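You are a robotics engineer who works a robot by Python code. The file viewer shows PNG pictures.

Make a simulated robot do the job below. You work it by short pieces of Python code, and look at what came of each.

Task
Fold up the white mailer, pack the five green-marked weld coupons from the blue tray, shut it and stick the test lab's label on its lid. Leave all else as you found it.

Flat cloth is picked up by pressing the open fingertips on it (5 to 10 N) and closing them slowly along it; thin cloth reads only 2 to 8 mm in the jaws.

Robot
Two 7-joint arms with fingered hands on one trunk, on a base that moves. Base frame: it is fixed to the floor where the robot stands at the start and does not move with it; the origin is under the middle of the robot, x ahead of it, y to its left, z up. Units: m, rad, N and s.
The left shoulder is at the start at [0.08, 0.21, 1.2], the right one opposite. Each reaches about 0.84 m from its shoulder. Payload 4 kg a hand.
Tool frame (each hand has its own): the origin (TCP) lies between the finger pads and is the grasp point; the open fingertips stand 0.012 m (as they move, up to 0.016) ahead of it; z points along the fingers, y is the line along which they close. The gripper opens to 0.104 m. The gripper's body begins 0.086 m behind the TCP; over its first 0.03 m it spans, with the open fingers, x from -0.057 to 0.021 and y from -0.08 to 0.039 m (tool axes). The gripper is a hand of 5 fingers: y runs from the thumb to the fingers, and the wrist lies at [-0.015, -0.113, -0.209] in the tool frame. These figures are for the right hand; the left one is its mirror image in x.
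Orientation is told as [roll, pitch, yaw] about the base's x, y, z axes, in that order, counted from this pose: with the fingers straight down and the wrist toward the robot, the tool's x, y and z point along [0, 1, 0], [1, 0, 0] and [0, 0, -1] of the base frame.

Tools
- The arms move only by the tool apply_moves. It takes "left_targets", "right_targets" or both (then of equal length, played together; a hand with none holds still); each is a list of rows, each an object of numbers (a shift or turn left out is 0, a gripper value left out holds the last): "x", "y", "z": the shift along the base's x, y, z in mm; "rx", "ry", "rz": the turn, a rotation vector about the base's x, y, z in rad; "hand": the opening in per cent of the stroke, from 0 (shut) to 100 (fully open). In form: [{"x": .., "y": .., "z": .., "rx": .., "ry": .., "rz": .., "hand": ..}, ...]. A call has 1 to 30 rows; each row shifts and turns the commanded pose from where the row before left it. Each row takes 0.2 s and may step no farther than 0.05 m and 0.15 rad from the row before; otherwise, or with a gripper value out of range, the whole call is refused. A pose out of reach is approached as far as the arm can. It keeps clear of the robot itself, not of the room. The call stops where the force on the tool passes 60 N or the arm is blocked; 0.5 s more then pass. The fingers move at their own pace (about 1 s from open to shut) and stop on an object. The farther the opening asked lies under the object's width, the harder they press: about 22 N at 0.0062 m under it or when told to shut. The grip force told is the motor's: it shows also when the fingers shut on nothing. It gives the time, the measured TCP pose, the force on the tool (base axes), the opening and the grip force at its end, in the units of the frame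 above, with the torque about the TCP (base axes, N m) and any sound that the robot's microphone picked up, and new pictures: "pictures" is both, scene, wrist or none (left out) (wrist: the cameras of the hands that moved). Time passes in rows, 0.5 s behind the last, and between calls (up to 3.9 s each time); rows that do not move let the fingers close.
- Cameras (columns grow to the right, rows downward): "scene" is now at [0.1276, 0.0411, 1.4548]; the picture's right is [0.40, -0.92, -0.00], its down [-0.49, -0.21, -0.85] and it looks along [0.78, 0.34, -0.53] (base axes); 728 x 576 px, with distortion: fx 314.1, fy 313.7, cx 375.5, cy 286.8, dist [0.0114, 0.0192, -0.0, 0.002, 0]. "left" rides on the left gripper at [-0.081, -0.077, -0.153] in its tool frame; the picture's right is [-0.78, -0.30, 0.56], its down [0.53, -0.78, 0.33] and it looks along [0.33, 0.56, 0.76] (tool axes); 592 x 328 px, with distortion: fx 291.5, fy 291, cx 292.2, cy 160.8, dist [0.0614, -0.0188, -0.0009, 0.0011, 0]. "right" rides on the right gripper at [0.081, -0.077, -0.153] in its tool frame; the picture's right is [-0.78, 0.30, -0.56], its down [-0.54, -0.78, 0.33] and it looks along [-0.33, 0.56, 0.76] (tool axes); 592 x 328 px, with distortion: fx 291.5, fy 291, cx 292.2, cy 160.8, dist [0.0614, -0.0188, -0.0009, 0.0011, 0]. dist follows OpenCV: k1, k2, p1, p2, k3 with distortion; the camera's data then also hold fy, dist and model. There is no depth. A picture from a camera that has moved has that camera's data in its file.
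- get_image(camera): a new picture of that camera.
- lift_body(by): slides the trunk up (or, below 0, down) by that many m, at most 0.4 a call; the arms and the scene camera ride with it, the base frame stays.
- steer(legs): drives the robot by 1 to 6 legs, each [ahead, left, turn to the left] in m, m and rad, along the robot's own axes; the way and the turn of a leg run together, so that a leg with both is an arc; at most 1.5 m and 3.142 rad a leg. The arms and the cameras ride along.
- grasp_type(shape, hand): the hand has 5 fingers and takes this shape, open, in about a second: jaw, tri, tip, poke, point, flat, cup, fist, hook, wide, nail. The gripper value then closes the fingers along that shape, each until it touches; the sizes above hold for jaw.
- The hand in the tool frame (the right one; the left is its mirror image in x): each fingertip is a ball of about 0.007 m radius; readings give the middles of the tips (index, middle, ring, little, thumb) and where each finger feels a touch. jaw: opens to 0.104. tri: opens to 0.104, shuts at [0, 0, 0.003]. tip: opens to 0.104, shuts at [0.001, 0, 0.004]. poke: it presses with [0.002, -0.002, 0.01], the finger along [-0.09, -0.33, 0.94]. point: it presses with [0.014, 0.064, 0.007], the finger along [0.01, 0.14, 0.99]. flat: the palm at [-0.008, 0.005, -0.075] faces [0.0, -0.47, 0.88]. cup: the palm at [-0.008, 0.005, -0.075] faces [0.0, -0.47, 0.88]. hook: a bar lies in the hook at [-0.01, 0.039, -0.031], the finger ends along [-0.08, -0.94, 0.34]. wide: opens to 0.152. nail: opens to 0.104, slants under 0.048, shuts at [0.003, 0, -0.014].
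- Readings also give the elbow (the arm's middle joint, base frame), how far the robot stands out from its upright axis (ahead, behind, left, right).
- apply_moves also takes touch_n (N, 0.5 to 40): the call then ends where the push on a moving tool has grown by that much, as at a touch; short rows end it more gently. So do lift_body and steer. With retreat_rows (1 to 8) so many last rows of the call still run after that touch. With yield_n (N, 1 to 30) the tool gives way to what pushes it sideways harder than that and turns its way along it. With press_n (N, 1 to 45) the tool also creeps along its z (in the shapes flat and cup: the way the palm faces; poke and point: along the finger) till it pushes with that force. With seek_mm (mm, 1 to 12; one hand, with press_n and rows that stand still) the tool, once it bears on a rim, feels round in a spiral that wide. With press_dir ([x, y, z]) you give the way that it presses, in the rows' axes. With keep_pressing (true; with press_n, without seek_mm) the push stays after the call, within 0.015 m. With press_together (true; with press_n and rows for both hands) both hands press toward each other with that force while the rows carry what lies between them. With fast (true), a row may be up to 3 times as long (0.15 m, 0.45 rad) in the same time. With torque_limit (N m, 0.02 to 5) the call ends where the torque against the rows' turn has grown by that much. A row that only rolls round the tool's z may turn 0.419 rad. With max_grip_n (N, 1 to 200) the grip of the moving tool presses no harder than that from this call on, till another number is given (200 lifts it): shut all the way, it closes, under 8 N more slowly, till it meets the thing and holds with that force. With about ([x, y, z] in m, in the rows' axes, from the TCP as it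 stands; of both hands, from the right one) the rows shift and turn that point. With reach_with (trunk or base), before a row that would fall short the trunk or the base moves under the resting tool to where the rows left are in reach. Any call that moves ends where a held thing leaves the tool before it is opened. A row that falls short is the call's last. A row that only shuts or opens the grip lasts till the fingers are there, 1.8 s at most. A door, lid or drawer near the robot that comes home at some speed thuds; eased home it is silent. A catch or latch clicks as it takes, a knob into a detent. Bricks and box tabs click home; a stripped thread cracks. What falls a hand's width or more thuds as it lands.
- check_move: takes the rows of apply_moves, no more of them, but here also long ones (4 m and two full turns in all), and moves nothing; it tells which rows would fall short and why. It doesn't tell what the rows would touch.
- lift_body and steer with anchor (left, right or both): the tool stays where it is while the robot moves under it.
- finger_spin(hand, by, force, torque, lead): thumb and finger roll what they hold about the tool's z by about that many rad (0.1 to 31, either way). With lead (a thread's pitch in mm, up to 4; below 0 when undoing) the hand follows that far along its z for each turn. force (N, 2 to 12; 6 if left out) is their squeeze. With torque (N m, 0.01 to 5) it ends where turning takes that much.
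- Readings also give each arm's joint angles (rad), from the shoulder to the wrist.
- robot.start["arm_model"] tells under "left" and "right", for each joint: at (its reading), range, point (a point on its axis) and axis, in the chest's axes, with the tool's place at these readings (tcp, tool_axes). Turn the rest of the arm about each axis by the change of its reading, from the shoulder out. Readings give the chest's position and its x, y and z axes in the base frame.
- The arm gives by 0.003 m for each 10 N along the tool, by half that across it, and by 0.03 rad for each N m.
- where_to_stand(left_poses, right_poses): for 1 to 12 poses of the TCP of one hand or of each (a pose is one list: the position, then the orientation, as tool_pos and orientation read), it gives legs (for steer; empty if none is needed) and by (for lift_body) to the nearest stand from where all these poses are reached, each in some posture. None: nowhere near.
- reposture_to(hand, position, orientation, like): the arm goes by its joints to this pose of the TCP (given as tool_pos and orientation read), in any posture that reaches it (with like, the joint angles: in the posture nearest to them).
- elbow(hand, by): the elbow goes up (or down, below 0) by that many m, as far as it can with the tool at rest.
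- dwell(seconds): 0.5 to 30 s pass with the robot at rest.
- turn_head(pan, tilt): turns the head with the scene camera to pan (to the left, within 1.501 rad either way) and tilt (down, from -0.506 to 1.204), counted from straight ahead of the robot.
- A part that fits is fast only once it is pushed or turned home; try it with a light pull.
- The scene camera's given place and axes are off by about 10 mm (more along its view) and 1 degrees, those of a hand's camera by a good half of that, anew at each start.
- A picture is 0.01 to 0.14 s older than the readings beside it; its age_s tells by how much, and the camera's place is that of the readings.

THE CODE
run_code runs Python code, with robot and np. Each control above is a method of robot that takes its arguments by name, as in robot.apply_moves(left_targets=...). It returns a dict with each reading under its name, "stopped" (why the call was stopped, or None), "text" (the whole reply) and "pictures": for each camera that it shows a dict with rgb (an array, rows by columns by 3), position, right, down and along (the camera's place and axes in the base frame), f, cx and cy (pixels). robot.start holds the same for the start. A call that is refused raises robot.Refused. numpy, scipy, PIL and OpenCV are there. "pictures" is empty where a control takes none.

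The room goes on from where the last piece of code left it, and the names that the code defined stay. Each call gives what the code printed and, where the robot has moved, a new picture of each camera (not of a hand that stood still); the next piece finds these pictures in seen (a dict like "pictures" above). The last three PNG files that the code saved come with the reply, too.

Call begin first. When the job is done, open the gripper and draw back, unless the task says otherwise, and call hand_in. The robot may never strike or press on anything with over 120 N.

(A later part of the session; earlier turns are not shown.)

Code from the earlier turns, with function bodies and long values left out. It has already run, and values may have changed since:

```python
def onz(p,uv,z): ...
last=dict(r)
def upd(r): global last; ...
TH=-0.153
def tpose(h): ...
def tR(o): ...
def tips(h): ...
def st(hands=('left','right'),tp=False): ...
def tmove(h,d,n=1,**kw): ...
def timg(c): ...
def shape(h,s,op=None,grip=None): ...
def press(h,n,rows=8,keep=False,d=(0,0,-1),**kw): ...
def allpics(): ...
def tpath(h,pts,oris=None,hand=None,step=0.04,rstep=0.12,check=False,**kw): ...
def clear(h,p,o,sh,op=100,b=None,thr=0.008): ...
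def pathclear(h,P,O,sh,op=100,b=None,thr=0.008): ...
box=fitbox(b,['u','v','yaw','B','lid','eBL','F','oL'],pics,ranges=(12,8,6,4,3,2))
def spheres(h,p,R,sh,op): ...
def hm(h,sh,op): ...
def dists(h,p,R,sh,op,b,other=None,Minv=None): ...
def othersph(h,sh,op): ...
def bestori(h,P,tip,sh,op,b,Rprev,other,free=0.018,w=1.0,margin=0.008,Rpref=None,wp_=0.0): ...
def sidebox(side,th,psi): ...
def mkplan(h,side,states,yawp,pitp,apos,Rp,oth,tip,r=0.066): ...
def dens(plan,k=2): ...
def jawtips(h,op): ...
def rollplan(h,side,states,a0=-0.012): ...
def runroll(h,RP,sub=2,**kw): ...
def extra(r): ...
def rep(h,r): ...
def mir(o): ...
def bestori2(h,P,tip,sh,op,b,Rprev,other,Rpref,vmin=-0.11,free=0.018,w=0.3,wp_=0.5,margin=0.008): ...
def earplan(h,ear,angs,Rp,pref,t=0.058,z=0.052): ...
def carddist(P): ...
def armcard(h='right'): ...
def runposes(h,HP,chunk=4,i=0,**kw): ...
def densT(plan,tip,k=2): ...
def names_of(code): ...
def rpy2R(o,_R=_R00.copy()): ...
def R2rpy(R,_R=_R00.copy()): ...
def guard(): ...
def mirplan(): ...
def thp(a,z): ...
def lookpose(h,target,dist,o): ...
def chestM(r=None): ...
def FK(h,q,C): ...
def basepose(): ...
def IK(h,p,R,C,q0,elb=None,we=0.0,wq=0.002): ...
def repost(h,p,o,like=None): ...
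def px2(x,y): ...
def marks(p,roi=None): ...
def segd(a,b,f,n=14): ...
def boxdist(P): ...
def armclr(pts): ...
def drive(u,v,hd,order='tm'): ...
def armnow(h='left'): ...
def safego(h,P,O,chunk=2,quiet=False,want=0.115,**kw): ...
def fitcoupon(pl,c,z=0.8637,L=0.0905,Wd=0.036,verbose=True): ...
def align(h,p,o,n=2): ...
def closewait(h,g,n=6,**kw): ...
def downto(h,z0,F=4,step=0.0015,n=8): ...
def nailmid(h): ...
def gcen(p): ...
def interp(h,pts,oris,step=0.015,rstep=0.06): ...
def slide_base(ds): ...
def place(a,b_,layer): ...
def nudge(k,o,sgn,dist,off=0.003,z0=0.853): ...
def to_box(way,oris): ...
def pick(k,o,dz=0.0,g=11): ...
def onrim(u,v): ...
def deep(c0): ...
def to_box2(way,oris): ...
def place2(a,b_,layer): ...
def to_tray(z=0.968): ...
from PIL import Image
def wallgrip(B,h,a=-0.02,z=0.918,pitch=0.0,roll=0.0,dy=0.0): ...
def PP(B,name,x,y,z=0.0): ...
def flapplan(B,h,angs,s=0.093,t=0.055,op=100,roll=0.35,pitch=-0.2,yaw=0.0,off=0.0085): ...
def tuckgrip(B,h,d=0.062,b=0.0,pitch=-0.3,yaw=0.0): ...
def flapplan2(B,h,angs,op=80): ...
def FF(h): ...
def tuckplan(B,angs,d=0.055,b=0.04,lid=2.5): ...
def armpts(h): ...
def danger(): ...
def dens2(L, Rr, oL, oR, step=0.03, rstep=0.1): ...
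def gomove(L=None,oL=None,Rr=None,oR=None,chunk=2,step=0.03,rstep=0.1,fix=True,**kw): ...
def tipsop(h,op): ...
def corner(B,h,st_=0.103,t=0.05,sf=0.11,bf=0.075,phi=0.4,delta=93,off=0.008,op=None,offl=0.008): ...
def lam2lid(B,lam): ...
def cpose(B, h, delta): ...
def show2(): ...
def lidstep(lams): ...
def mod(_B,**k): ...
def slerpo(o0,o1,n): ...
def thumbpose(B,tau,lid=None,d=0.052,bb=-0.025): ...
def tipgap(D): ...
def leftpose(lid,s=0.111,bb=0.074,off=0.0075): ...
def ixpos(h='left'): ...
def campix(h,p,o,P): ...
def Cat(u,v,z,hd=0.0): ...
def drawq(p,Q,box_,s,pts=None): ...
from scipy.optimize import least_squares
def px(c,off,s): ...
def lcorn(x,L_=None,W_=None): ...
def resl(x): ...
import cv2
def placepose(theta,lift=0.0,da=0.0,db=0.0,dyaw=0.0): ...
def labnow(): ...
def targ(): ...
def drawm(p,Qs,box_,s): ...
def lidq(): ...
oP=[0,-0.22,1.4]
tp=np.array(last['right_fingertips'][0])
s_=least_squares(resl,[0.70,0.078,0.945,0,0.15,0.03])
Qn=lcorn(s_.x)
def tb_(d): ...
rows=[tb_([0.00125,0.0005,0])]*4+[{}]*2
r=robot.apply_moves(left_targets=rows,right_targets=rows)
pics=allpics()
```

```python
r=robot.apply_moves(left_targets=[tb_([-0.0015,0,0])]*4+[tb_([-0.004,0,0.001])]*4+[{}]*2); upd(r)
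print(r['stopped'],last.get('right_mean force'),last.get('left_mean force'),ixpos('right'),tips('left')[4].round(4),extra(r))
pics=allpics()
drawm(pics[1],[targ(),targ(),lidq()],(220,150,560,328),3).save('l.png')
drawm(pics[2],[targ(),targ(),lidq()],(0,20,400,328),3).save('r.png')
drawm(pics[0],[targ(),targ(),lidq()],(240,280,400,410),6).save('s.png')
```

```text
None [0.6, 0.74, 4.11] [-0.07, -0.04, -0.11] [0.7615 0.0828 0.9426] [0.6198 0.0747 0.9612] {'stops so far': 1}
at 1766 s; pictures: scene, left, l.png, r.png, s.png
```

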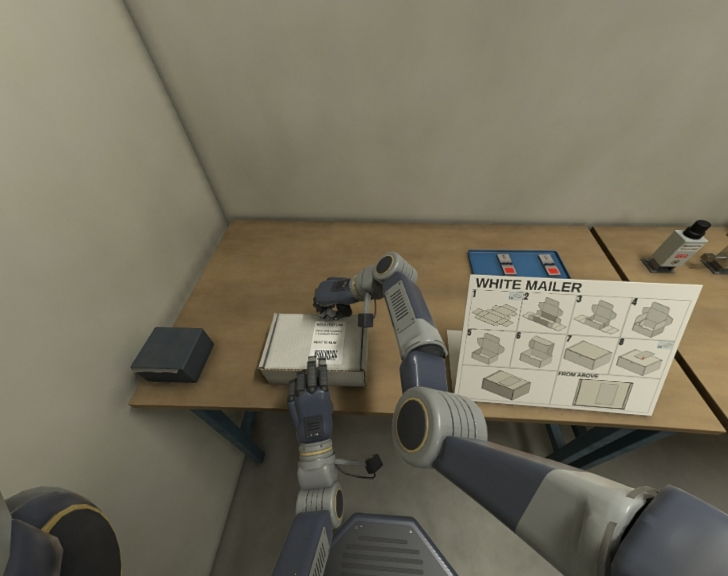

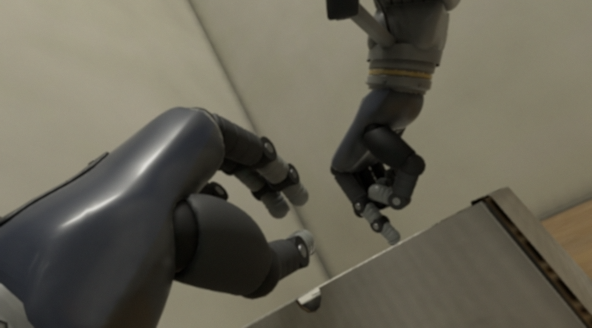

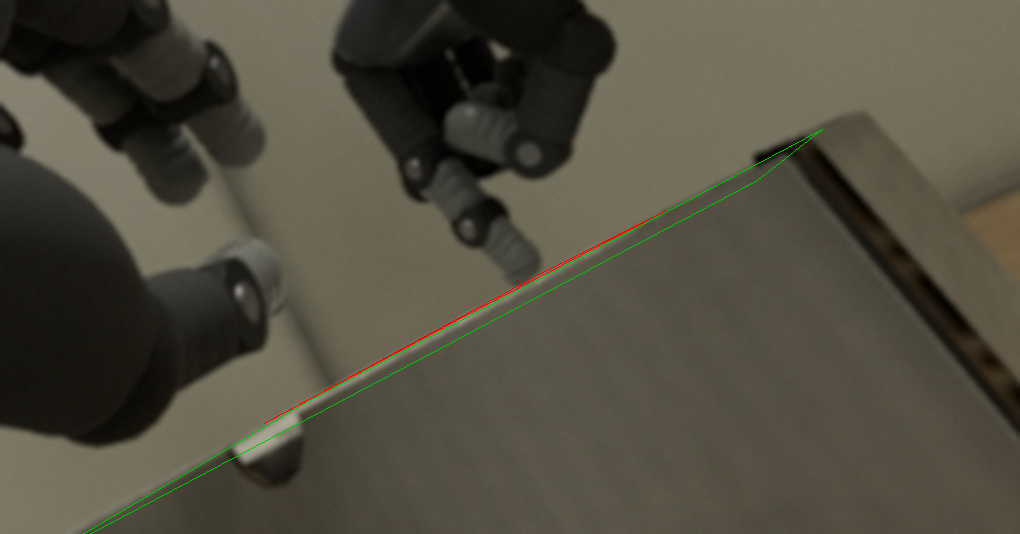

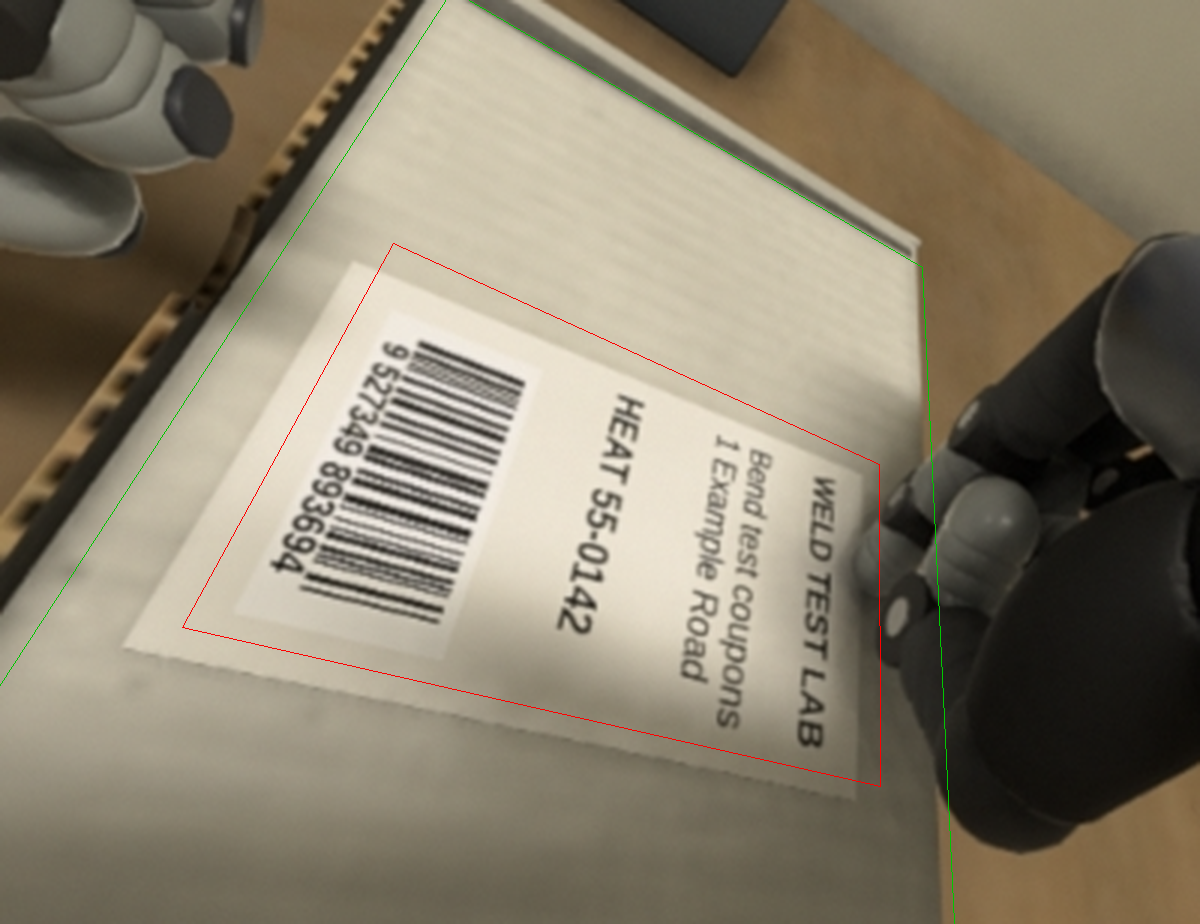

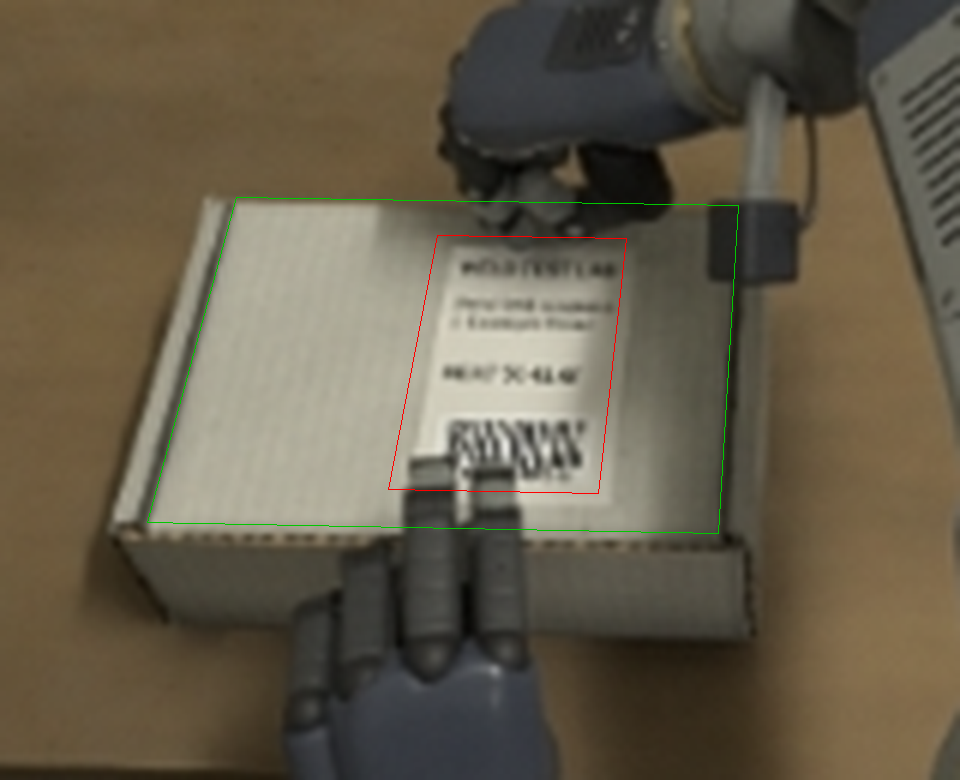

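```python
r=tmove('right',[0,0,0.012],4); print(extra(r))
p_,o_=tpose('left')
r=gomove([p_+[-0.03,0,0.01],p_+[-0.06,0.06,0.03]],[o_,o_])
pr_,or_=tpose('right')
r=gomove(Rr=[pr_+[0,0,0.05],np.array([0.75,0.03,1.05])],oR=[or_,[0,-0.1,1.4]],fix=False)
st(); print(danger(),armcard('right'))
pics=allpics()
drawm(pics[2],[targ(),targ(),lidq()],(0,20,400,328),3).save('r.png')
```

```text
{'stops so far': 1}
t 1772.1 stopped None
left tri p [0.5584 0.1358 1.0059] o [ 0.157 -1.366  0.066] F [-0.2  0.9 -0.4] w 0.0154 g 0.1 q [0.375, -0.677, -0.168, 1.513, -0.077, 1.168, -0.089] elb [0.098 0.07  1.124]
right poke p [0.7512 0.0303 1.0485] o [ 0.003 -0.094  1.395] F [ 0.1 -0.4  0.1] w 0.0001 g 0.0 q [-0.71, 0.953, 0.684, 1.033, 0.147, -1.571, -1.199] elb [ 0.454 -0.124  1.154]
   right joints allow a turn about the tool's z of : [2.793, -0.873]
   stops so far : 1
[] 0.175
at 1772 s; pictures: scene, right, left, r.png
```

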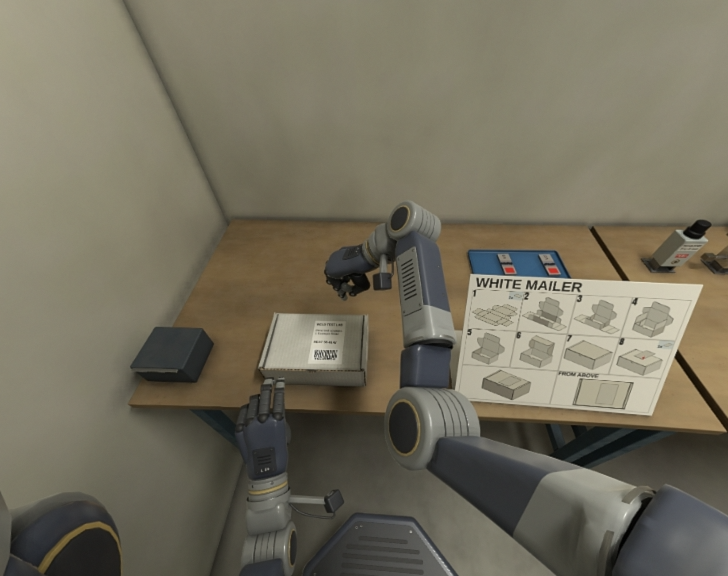

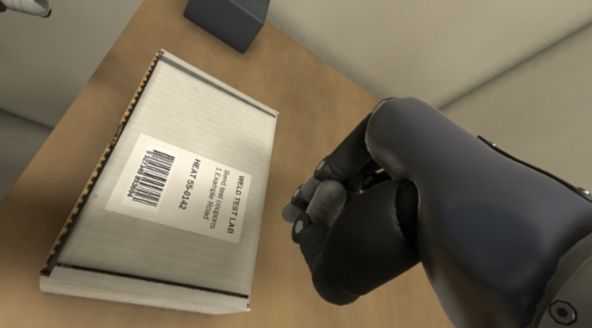

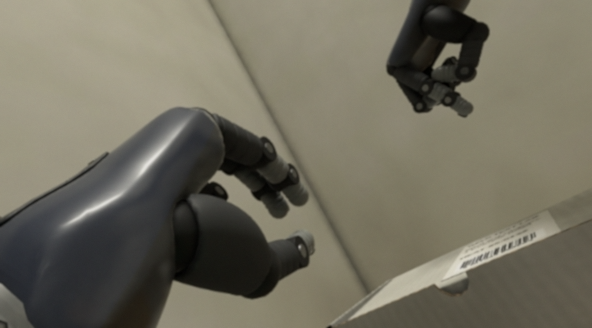

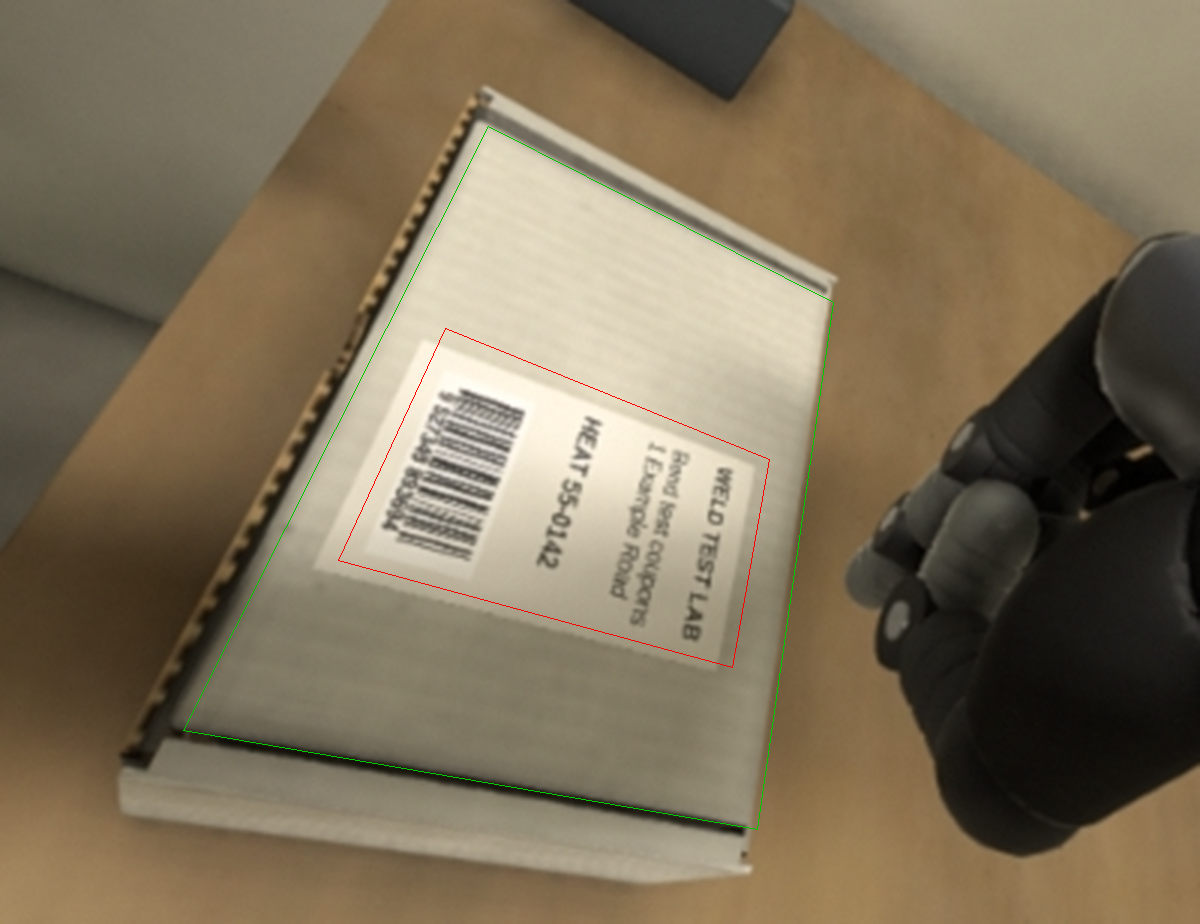

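```python
pr2=pics[2]
lidc=np.array([onz(pr2,px(c,(0,20),3),0.9335)[0] for c in ((478,122),(172,728),(750,826),(828,297))])
labc=np.array([onz(pr2,px(c,(0,20),3),0.9335)[0] for c in ((421,340),(314,568),(717,669),(754,463))])
ex_=((lidc[2]-lidc[1])+(lidc[3]-lidc[0])); ex_/=np.linalg.norm(ex_); ey_=np.array([-ex_[1],ex_[0],0])
d=labc.mean(0)-lidc.mean(0); el=(labc[2]-labc[1])+(labc[3]-labc[0])
print('label offset a,b',round(d@ex_,4),round(d@ey_,4),'yaw',np.degrees(np.arctan2(el@ey_,el@ex_)).round(1),'centre',labc.mean(0).round(4))
LCn=labc.mean(0)
def dab(da,db,F=8,hold=6):
    P=LCn+ex_*da+ey_*db; P[2]=0.9335+0.008
    p=P-tR(oP)@tp
    r=gomove(Rr=[p+[0,0,0.012]],oR=[oP],fix=False)
    r=tmove('right',[0,0,-0.014],7,touch_n=2)
    r=press('right',F,rows=hold+6)
    print((da,db),r['stopped'],ixpos('right'),last.get('right_mean force'),FF('right').round(1),{a:b_ for a,b_ in extra(r).items() if a!='stops so far'})
    r=tmove('right',[0,0,0.016],4)
dab(0,0,8)
```

```text
label offset a,b -0.0046 -0.0249 yaw 0.2 centre [0.7052 0.0745 0.9335]
(0, 0) None [0.7039 0.0741 0.9405] [-1.46, -1.54, 7.62] [-1.4 -1.8  7.7] {}
at 1780 s; pictures: scene, right
```

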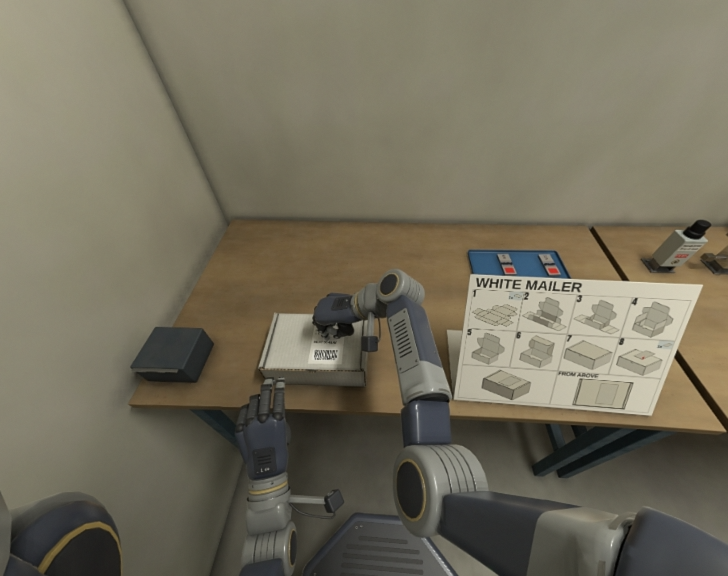

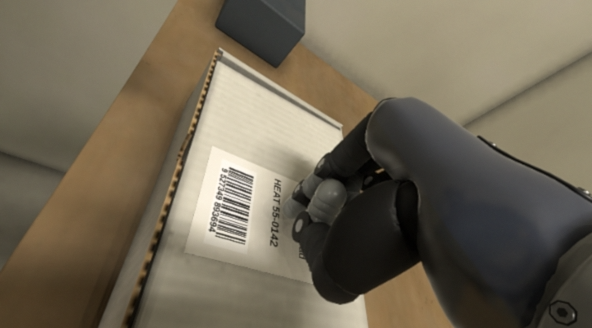

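```python
for da,db in ((0.042,0.026),(0.042,-0.026),(-0.042,-0.026),(-0.042,0.026)):
    dab(da,db,8,hold=4)
    if danger(): print(danger()); break
# rub test toward the target
P=LCn.copy(); P[2]=0.9335+0.008; p=P-tR(oP)@tp
r=gomove(Rr=[p+[0,0,0.012]],oR=[oP],fix=False)
r=tmove('right',[0,0,-0.014],7,touch_n=2)
r=press('right',3,rows=6); a0=ixpos('right')
r=robot.apply_moves(right_targets=[tb_([0.001,0.0008,0])]*6+[{}]*2,press_n=3,press_dir=[0,0,-1]); upd(r)
print(a0,ixpos('right'),last.get('right_mean force'),extra(r))
r=tmove('right',[0,0,0.016],4)
pr_,or_=tpose('right')
r=gomove(Rr=[pr_+[0,0,0.05],np.array([0.75,0.03,1.05])],oR=[or_,[0,-0.1,1.4]],fix=False)
pics=allpics()
labc3=labc.copy()
drawm(pics[2],[labc3,lidc],(0,20,400,328),3).save('r.png')
```

```text
(0.042, 0.026) None [0.7453 0.1019 0.9411] [-0.85, 0.24, 7.21] [-1.6 -0.1  7.9] {}
(0.042, -0.026) None [0.7493 0.0511 0.9431] [-0.85, 0.47, 7.13] [-0.8 -0.2  8.1] {}
(-0.042, -0.026) None [0.662  0.046  0.9374] [-0.6, 0.02, 6.63] [ 0.2 -0.9  8.3] {}
(-0.042, 0.026) None [0.6603 0.0996 0.9392] [-0.41, 0.18, 7.06] [0.2 0.4 7.3] {}
[0.7053 0.0744 0.9399] [0.7114 0.0783 0.941 ] [-0.93, -0.67, 3.09] {'stops so far': 1}
at 1818 s; pictures: scene, right, r.png
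```

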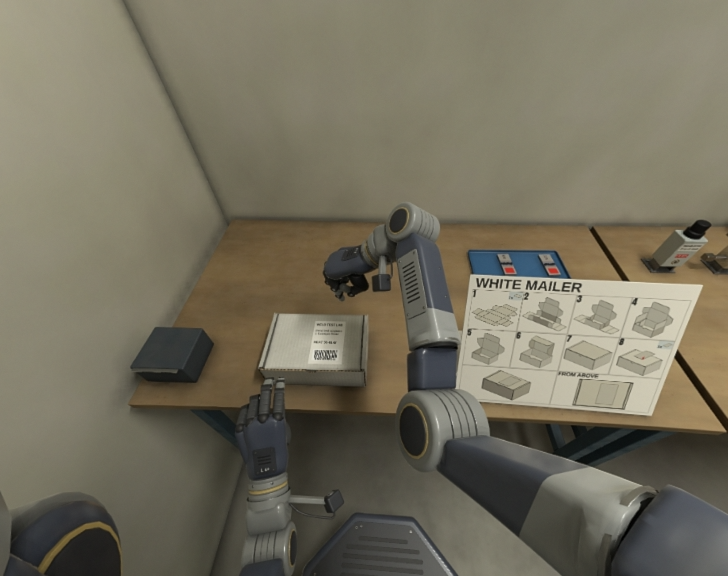

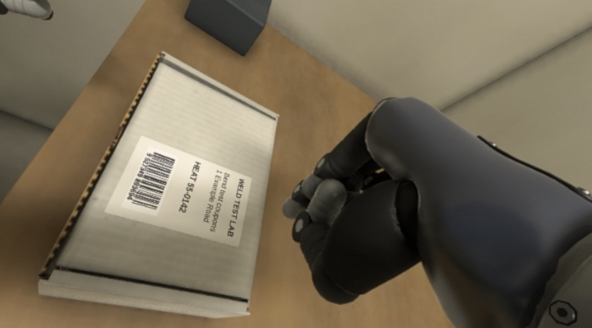

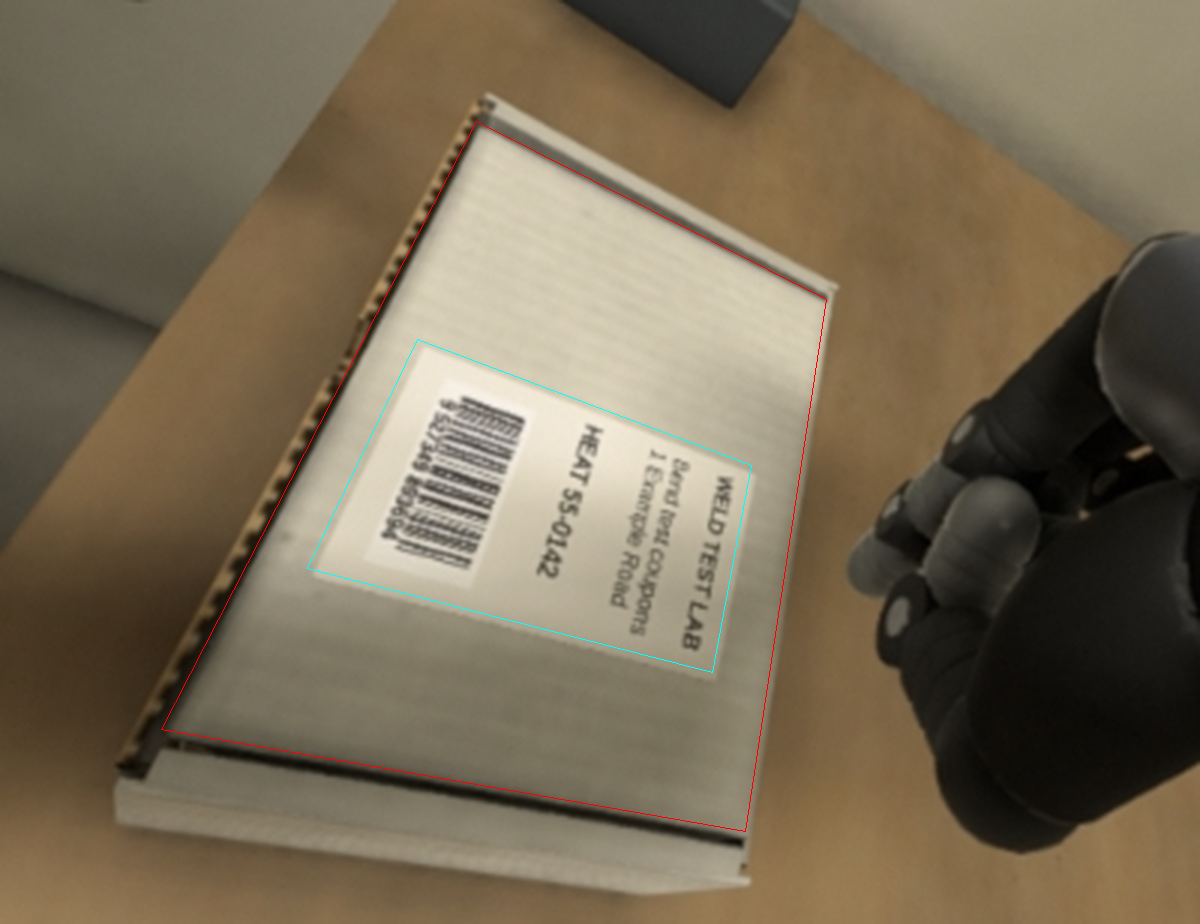

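```python
def stroke(db,F=11,d0=0.045,d1=-0.045):
    P=LCn+ex_*d0+ey_*db; P[2]=0.9335+0.008; p=P-tR(oP)@tp
    r=gomove(Rr=[p+[0,0,0.012]],oR=[oP],fix=False)
    r=tmove('right',[0,0,-0.014],7,touch_n=2)
    r=press('right',F,rows=9); a0=ixpos('right')
    n=20; r=robot.apply_moves(right_targets=[tb_(ex_*(d1-d0)/n)]*n+[{}]*2,press_n=F,press_dir=[0,0,-1]); upd(r)
    print(db,r['stopped'],a0,ixpos('right'),last.get('right_mean force'),{a:b_ for a,b_ in extra(r).items() if a!='stops so far'},danger())
    r=tmove('right',[0,0,0.018],4)
stroke(0.0)
pics=allpics()
pr_,or_=tpose('right')
r=gomove(Rr=[pr_+[0,0,0.04],np.array([0.75,0.03,1.05])],oR=[or_,[0,-0.1,1.4]],fix=False)
pics=allpics()
drawm(pics[2],[labc3,lidc],(0,20,400,328),3).save('r.png')
```

```text
0.0 None [0.7519 0.0743 0.9397] [0.6632 0.0693 0.9387] [2.83, -0.24, 9.79] {} []
at 1833 s; pictures: scene, r.png
```

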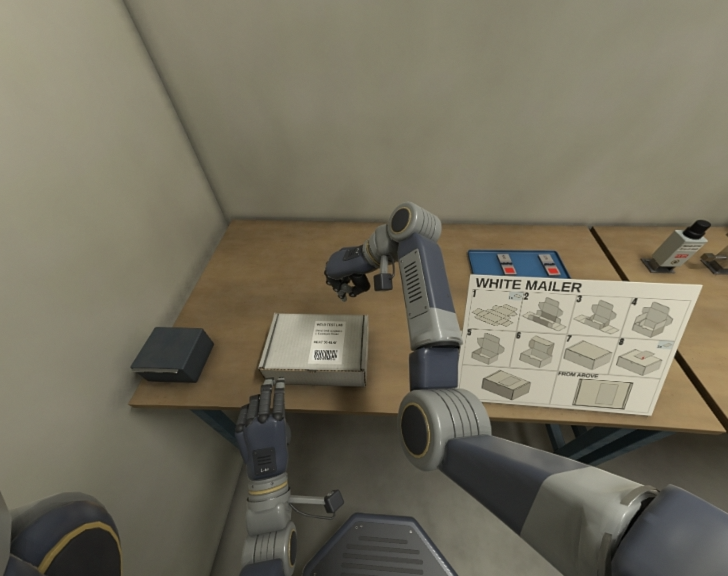

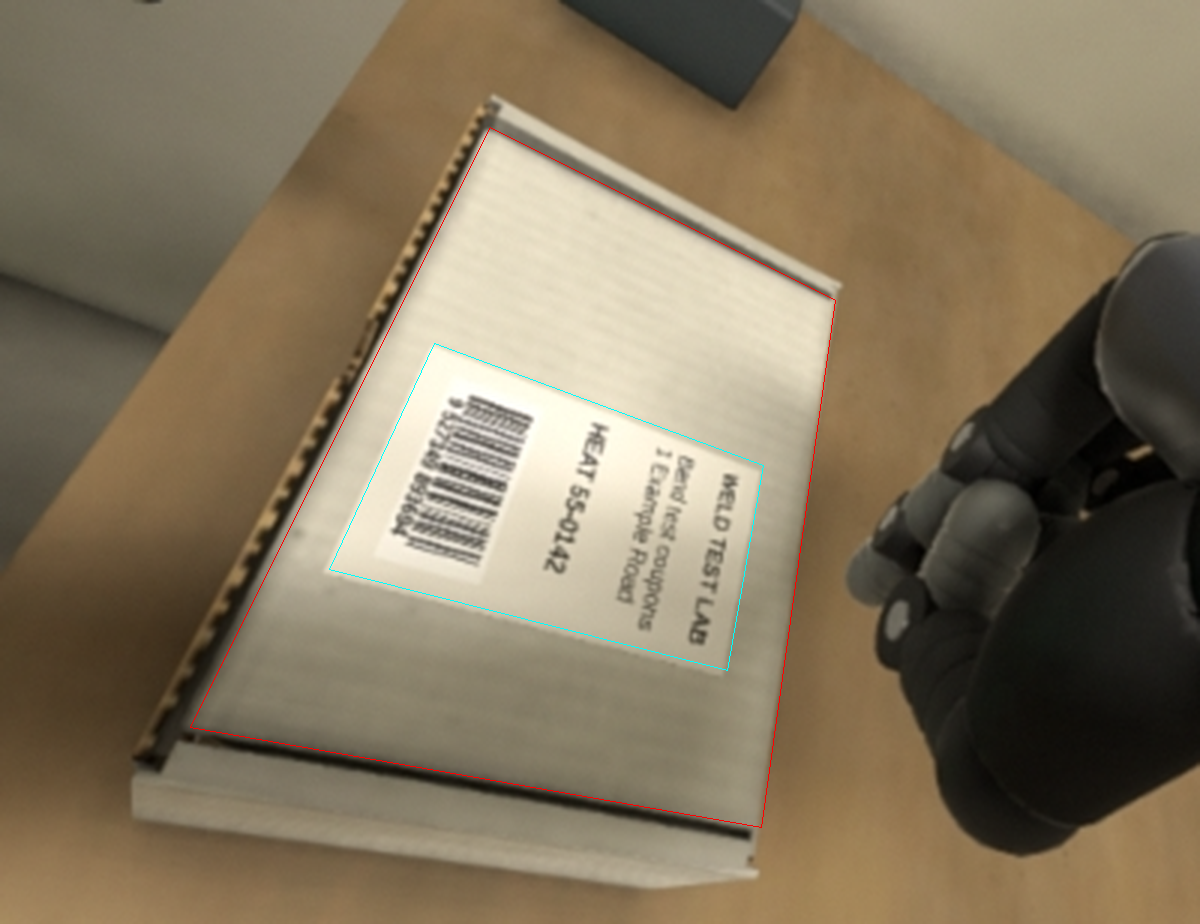

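```python
stroke(0.026); stroke(-0.026)
pr_,or_=tpose('right')
r=gomove(Rr=[pr_+[0,0,0.04],np.array([0.74,-0.02,1.06])],oR=[or_,[0,-0.15,1.3]],fix=False)
Pt=LCn+ex_*(-0.04); Pt[2]=0.9335+0.008
for sh in ('point','tip','jaw'):
  for pit in (-0.4,-0.6,-0.8):
    try:
        o=[0,pit,0.1]; t_=np.array([-0.014,0.063,0.0]) if sh=='point' else np.array([-0.006,0.059,0.0035])
        p=Pt-tR(o)@t_; print(sh,pit,p.round(3),clear('left',p,o,sh,100,box,thr=0.015))
    except Exception as e: print(sh,'ERR',e); break
```

```text
0.026 None [0.7494 0.1031 0.9407] [0.6567 0.0934 0.9375] [3.11, 1.76, 10.19] {} []
-0.026 None [0.7484 0.0507 0.9424] [0.6615 0.0523 0.9379] [3.13, 0.88, 10.08] {} []
point -0.4 [0.606 0.081 0.917] [('index', 'lid', 3), ('thumb', 'F', 13)]
point -0.6 [0.612 0.081 0.906] [('index', 'lid', 3), ('thumb', 'F', 7), ('thumb', 'lid', 13), ('thumb', 'tuck', 13)]
point -0.8 [0.62  0.082 0.896] [('index', 'lid', 3), ('thumb', 'F', 1), ('thumb', 'lid', 8), ('thumb', 'tuck', 8)]
tip -0.4 [0.609 0.073 0.922] [('index', 'lid', 2)]
tip -0.6 [0.614 0.074 0.911] [('index', 'F', 14), ('index', 'lid', 2), ('index', 'tuck', 14)]
tip -0.8 [0.621 0.074 0.902] [('index', 'F', 10), ('index', 'lid', 2), ('index', 'tuck', 10), ('middle', 'F', 10), ('thumb', 'table', 1)]
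jaw -0.4 [0.609 0.073 0.922] [('index', 'lid', 2), ('middle', 'lid', 2), ('ring', 'lid', 5)]
jaw -0.6 [0.614 0.074 0.911] [('index', 'F', 14), ('index', 'lid', 2), ('index', 'tuck', 14), ('middle', 'lid', 2), ('ring', 'lid', 5)]
jaw -0.8 [0.621 0.074 0.902] [('index', 'F', 10), ('index', 'lid', 2), ('index', 'tuck', 10), ('middle', 'lid', 2), ('ring', 'lid', 5), ('thumb', 'table', 1)]
at 1862 s; pictures: scene, right
```

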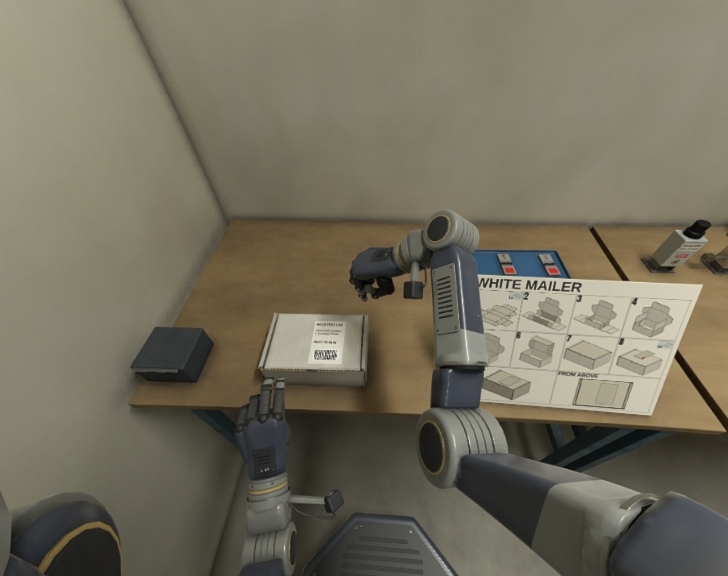

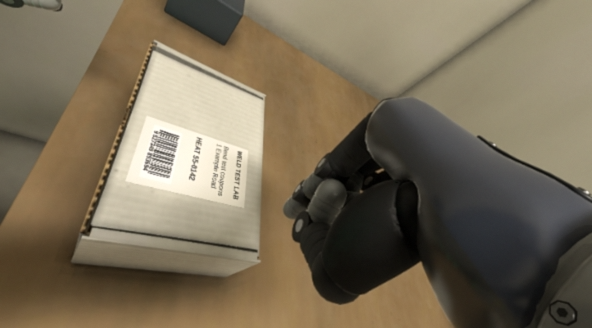

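```python
v0=timg('right')
shape('left','tip',100,5)
t_=np.array(last['left_fingertips'][0]); print(last['left_fingertips'])
oT_=[0,-0.65,0.05]; pT_=Pt-tR(oT_)@t_
P=[np.array([0.59,0.10,0.99]),pT_+[0,0,0.045],pT_+[0,0,0.012]]; O=[[0,-1.0,0.1],oT_,oT_]
print(pathclear('left',P,O,'tip',100,box,thr=0.008),tpath('left',P+[pT_],O+[oT_],check=True)[:200])
```

```text
[[0.0009, 0.0578, 0.0029], [0.0083, -0.0037, -0.047], [0.0245, -0.0076, -0.0553], [0.0367, -0.0084, -0.0623], [0.0004, -0.0587, 0.0018]]
{} every row is in reach
left fingertips at the last pose, as now bent (base frame): [[0.669, -0.031, 0.943], [0.59, -0.015, 0.945], [0.584, 0.003, 0.95], [0.581, 0.016, 0.954], [0.576, -0.021, 0.872]]
at 1863 s; pictures: scene, left
```

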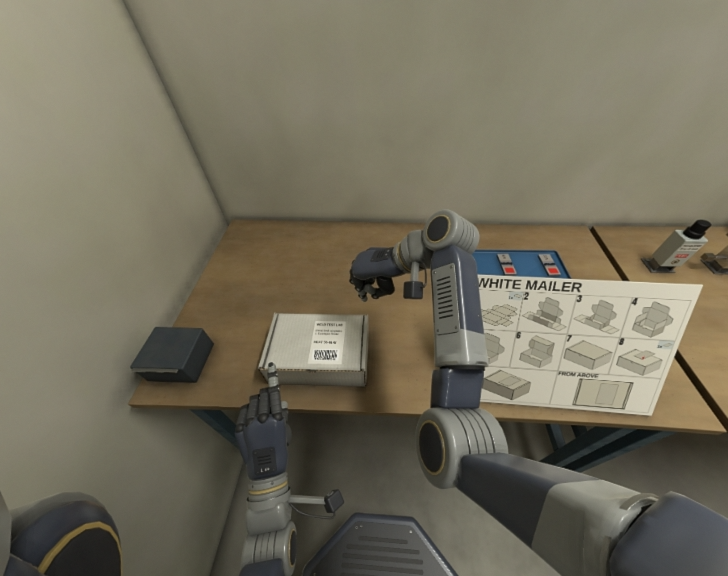

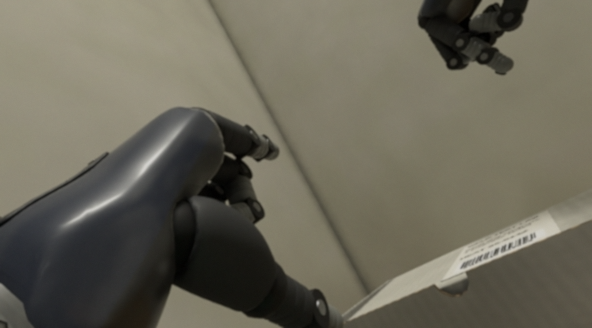

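```python
r=gomove(P,O,step=0.025); st(('left',)); print(danger())
if not r['stopped'] and not danger():
    r=tmove('left',[0,0,-0.016],8,touch_n=1.5); print(r['stopped'],last.get('left_touch'))
    r=press('left',3,rows=6); print(ixpos('left'),last.get('left_mean force'),last.get('left_touch'))
    for k in range(3):
        r=robot.apply_moves(left_targets=[tb_([0.0006,0.0005,0])]*3+[{}]*2,press_n=3,press_dir=[0,0,-1]); upd(r)
        print(k,ixpos('left'),last.get('left_mean force'),last.get('left_touch'))
    r=tmove('left',[0,0,0.02],5)
    r=gomove([tpose('left')[0]+[-0.02,0.03,0.04],np.array([0.57,0.18,1.03])],[oT_,[0,-0.75,0.05]])
    v1_=timg('right')
    a=np.hstack([v0['rgb'][20:300,60:300],v1_['rgb'][20:300,60:300]]); Image.fromarray(a).resize((1440,840),Image.LANCZOS).save('r.png')
    def shift(bx):
        A=cv2.cvtColor(v0['rgb'],cv2.COLOR_RGB2GRAY).astype(np.float32)[bx[1]:bx[3],bx[0]:bx[2]]; B_=cv2.cvtColor(v1_['rgb'],cv2.COLOR_RGB2GRAY).astype(np.float32)[bx[1]:bx[3],bx[0]:bx[2]]
        return np.round(cv2.phaseCorrelate(A,B_,cv2.createHanningWindow(A.shape[::-1],cv2.CV_32F))[0],2)
    print('label shift px',shift((135,125,245,200)),'box corner shift',shift((65,205,125,275)),shift((225,215,275,280)))
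```

```text
t 1867.1 stopped None
left tip p [0.6185 0.0704 0.9195] o [-0.004 -0.651  0.052] F [-0.8  0.8 -0.2] w 0.0989 g 0.1 q [0.471, -0.618, -0.401, 1.761, -0.113, 0.106, -0.126] elb [0.117 0.057 1.108]
   left joints allow a turn about the tool's z of : [1.571, 0.0]
   stops so far : 1
[]
None [[0.0006, 0.055, 0.0072], None, None, None, None]
[0.6693 0.0739 0.9377] [0.01, -0.3, 2.22] [[0.0005, 0.0575, 0.0058], None, None, None, None]
0 [0.6665 0.0749 0.9359] [-0.35, -0.92, 3.88] [[0.0, 0.0539, 0.006], None, None, None, None]
1 [0.6672 0.075  0.9374] [0.98, -1.64, 5.36] [[-0.0002, 0.0494, 0.0075], None, None, None, None]
2 [0.6662 0.0771 0.937 ] [-0.64, -1.48, 4.69] [[0.0004, 0.0479, 0.0082], None, None, None, None]
label shift px [0.02 0.5 ] box corner shift [-0.17  0.16] [-0.01  0.1 ]
at 1879 s; pictures: scene, left, r.png
```

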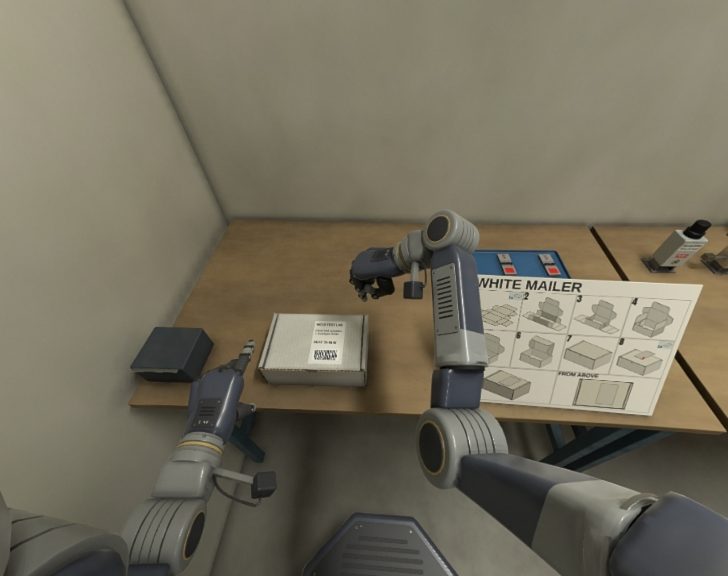

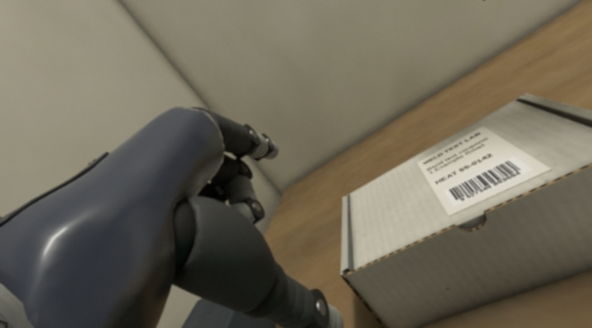

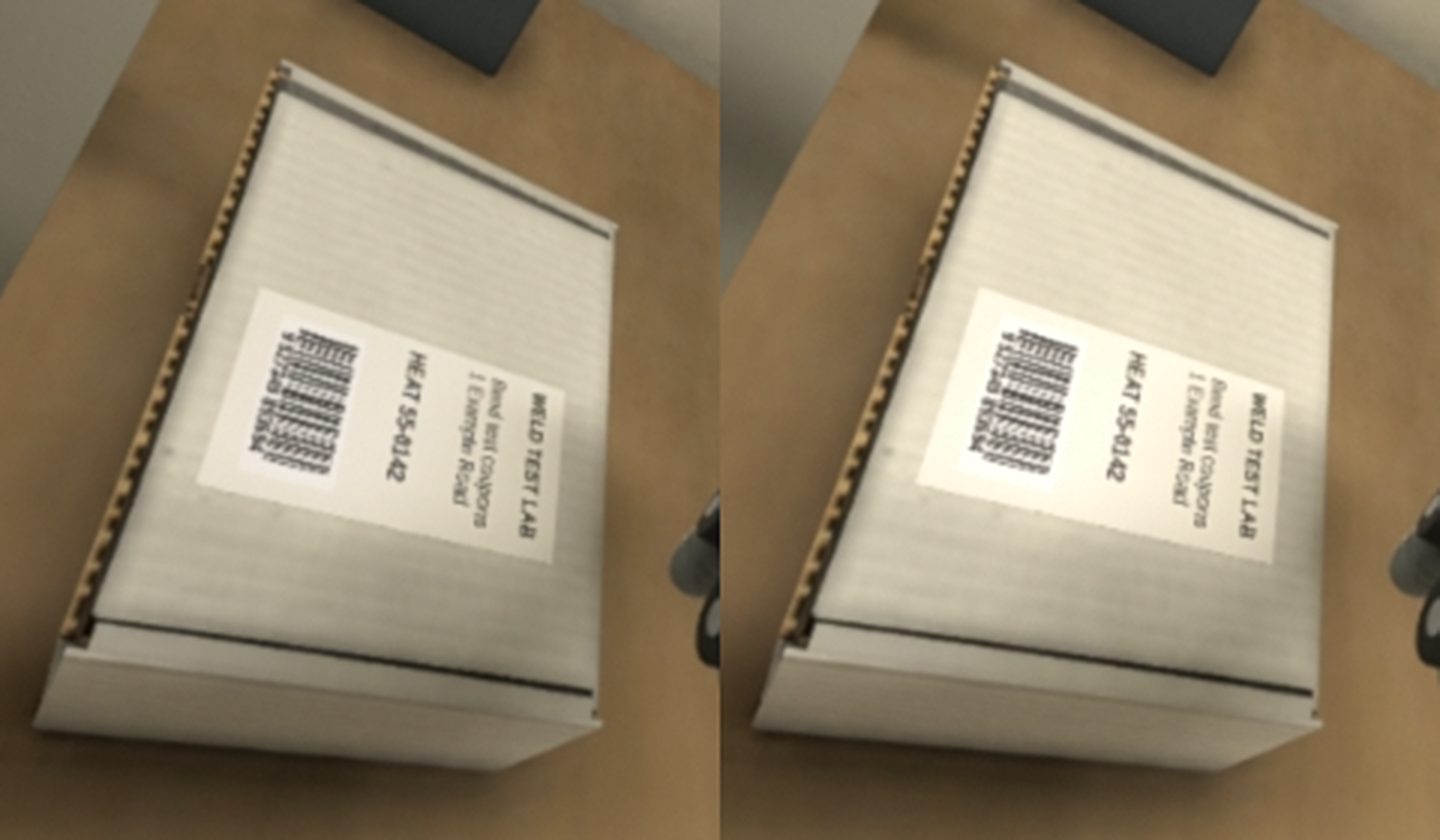

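```python
Pt2=Pt-ey_*0.012; pT2=Pt2-tR(oT_)@t_
r=gomove([pT2+[-0.01,0.02,0.06],pT2+[0,0,0.012]],[oT_,oT_],step=0.025)
if not r['stopped'] and not danger():
    r=tmove('left',[0,0,-0.016],8,touch_n=1.5); print(r['stopped'],last.get('left_touch'))
    r=press('left',2.5,rows=5); print(ixpos('left'),last.get('left_mean force'))
    for k in range(4):
        r=robot.apply_moves(left_targets=[tb_(ey_*0.0012)]*5+[{}]*2,press_n=2.5,press_dir=[0,0,-1]); upd(r)
        f=np.array(last.get('left_mean force')); print(k,ixpos('left'),f,round(float(np.hypot(f[0],f[1])/f[2]),2),FF('left').round(1))
    r=tmove('left',[0,0,0.02],5)
    r=gomove([tpose('left')[0]+[-0.02,0.03,0.04],np.array([0.57,0.18,1.03])],[oT_,[0,-0.75,0.05]])
    v1_=timg('right')
    a=np.hstack([v0['rgb'][20:300,60:300],v1_['rgb'][20:300,60:300]]); Image.fromarray(a).resize((1440,840),Image.LANCZOS).save('r.png')
    print('label shift px',shift((135,125,245,200)),'box corner shift',shift((65,205,125,275)),shift((225,215,275,280)))
```

```text
STOPPED stopped in row 1 (left hand): the arm was blocked (arm near the robot's body); the commanded pose is now the measured one
halt 8 stopped in row 1 (left hand): the arm was blocked (arm near the robot's body); the commanded pose is now the measured one
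at 1884 s; pictures: scene, left
```

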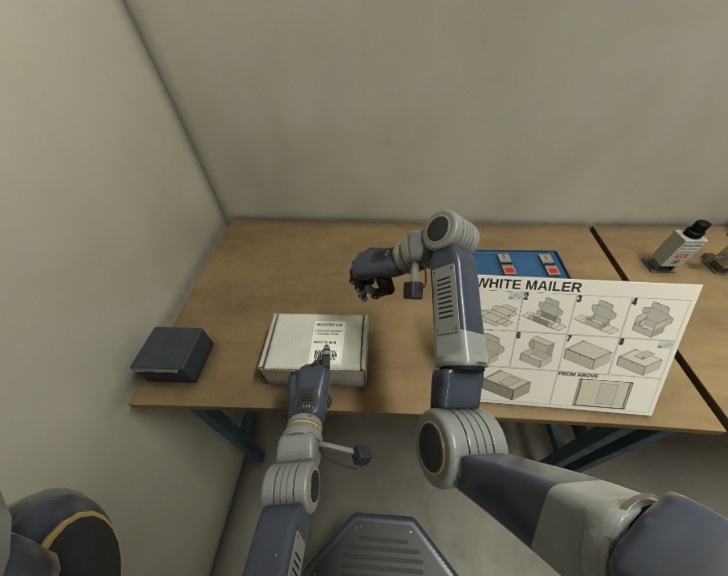

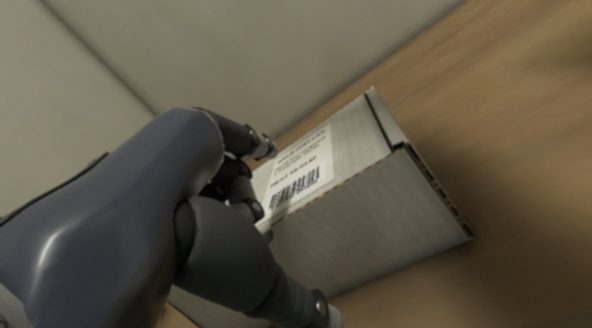

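```python
print(last['text'] if 'text' in last else r['text']); st(); print(armpts('left').round(3), chestM()[:3,3])
```

```text
t: 1883.7
left_tool_pos: [0.6194, -0.033, 0.9372]
left_orientation: [-0.002, -0.652, -0.101]
left_contact_force: [-0.3, 0.4, -0.3]
left_wrist_torque: [-0.01, 0.02, 0.01]
left_width: 0.0993
left_grasp_force: 0.0
left_shape: tip
left_fingertips: [[-0.0001, 0.059, 0.0018], [0.0083, -0.0037, -0.047], [0.0245, -0.0076, -0.0553], [0.0367, -0.0084, -0.0623], [0.0004, -0.0587, 0.0018]]
left_joint angles: [0.511, -0.654, -0.449, 1.824, -0.127, 0.07, -0.154]
left_elbow: [0.1176, 0.0328, 1.1143]
right_tool_pos: [0.7284, -0.131, 1.0585]
right_orientation: [0.004, -0.151, 1.151]
right_contact_force: [-0.5, 0.0, -0.7]
right_wrist_torque: [0.01, 0.01, 0.02]
right_width: 0.0001
right_grasp_force: 0.1
right_shape: poke
right_fingertips: [[0.0011, 0.0008, 0.0031], [-0.0095, -0.0028, -0.0473], [-0.0252, -0.0076, -0.0545], [-0.0376, -0.0081, -0.061], [0.0062, -0.0035, -0.0414]]
right_joint angles: [-0.6, 0.791, 0.531, 1.267, 0.354, -1.632, -1.086]
right_elbow: [0.414, -0.2302, 1.1207]
left joints allow a turn about the tool's z of: [1.571, 0.0]
trunk travel left (down, up): [-0.718, 0.122]
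robot x, y, heading: [0.1892, -0.1068, -0.163]
stands out: [0.598, 0.27, 0.298, 0.299]
chest position: [0.1944, -0.104, 1.3433]
chest axes: [[0.9866, -0.1631, -0.0017], [0.1631, 0.9866, -0.0003], [0.0017, 0.0, 1.0]]
head pan, tilt: [0.052, 0.85]
stops so far: 2
stopped in row 1 (left hand): the arm was blocked (arm near the robot's body); the commanded pose is now the measured one
t 1883.7 stopped stopped in row 1 (left hand): the arm was blocked (arm near the robot's body); the commanded pose is now the measured one
left tip p [0.6172 0.0618 0.9372] o [-0.002 -0.652  0.052] F [-0.4  0.3 -0.3] w 0.0993 g 0.0 q [0.511, -0.654, -0.449, 1.824, -0.127, 0.07, -0.154] elb [0.111 0.05  1.114]
right poke p [ 0.7399 -0.0185  1.0585] o [ 0.004 -0.151  1.304] F [-0.5 -0.1 -0.7] w 0.0001 g 0.1 q [-0.6, 0.791, 0.531, 1.267, 0.354, -1.632, -1.086] elb [ 0.444 -0.164  1.121]
   left joints allow a turn about the tool's z of : [1.571, 0.0]
   stops so far : 2
   stopped in row 1 (left hand) : the arm was blocked (arm near the robot's body); the commanded pose is now the measured one
[[0.287 0.136 1.413]
 [0.287 0.136 1.343]
 [0.239 0.109 1.272]
 [0.111 0.049 1.116]
 [0.207 0.058 1.102]
 [0.4   0.066 1.035]
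 [0.467 0.069 1.016]] [ 0.208  -0.0732  1.3433]
at 1884 s; pictures: none, as the robot has not moved
```

```python
r=tmove('left',[0,0.01,0.03],3); print(r['stopped'],extra(r))
slide_base([(-0.09,0.0)])
r=gomove(Rr=[np.array([0.70,-0.03,1.07])],oR=[[0,-0.2,1.15]],fix=False)
st(); print(danger(),armcard('right'))
print(tpath('left',[pT2+[0,0,0.05],pT2],[oT_,oT_],check=True)[:150])
q,J,e1,e2=IK('left',pT2,tR(oT_),chestM(),np.array(last['left_joint angles'])); print(q.round(2),J[3].round(3))
```

```text
None {'stops so far': 2}
base [ 0.1113 -0.0711 -0.008 ]  {'stops so far': 2}
t 1887.3 stopped None
left tip p [0.5269 0.0717 0.9666] o [-0.001 -0.651  0.053] F [ 1.  -0.7  0.4] w 0.0993 g 0.0 q [0.471, -0.668, -0.424, 1.943, -0.12, -0.028, -0.145] elb [0.012 0.054 1.118]
right poke p [ 0.7028 -0.0296  1.0705] o [-0.    -0.201  1.15 ] F [-0.1 -0.3 -0.5] w 0.0001 g 0.2 q [-0.529, 0.873, 0.543, 1.15, 0.325, -1.506, -1.045] elb [ 0.379 -0.166  1.136]
   right joints allow a turn about the tool's z of : [2.793, -1.047]
   stops so far : 2
[] 0.152
every row is in reach
left fingertips at the last pose, as now bent (base frame): [[0.666, -0.042, 0.944], [0.588, -0.025, 0.945], [0.582, -0.008, 0.9
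[ 0.95 -0.4  -0.85  1.55 -0.14  0.01 -0.17] [0.108 0.041 1.071]
at 1887 s; pictures: scene, right, left
```

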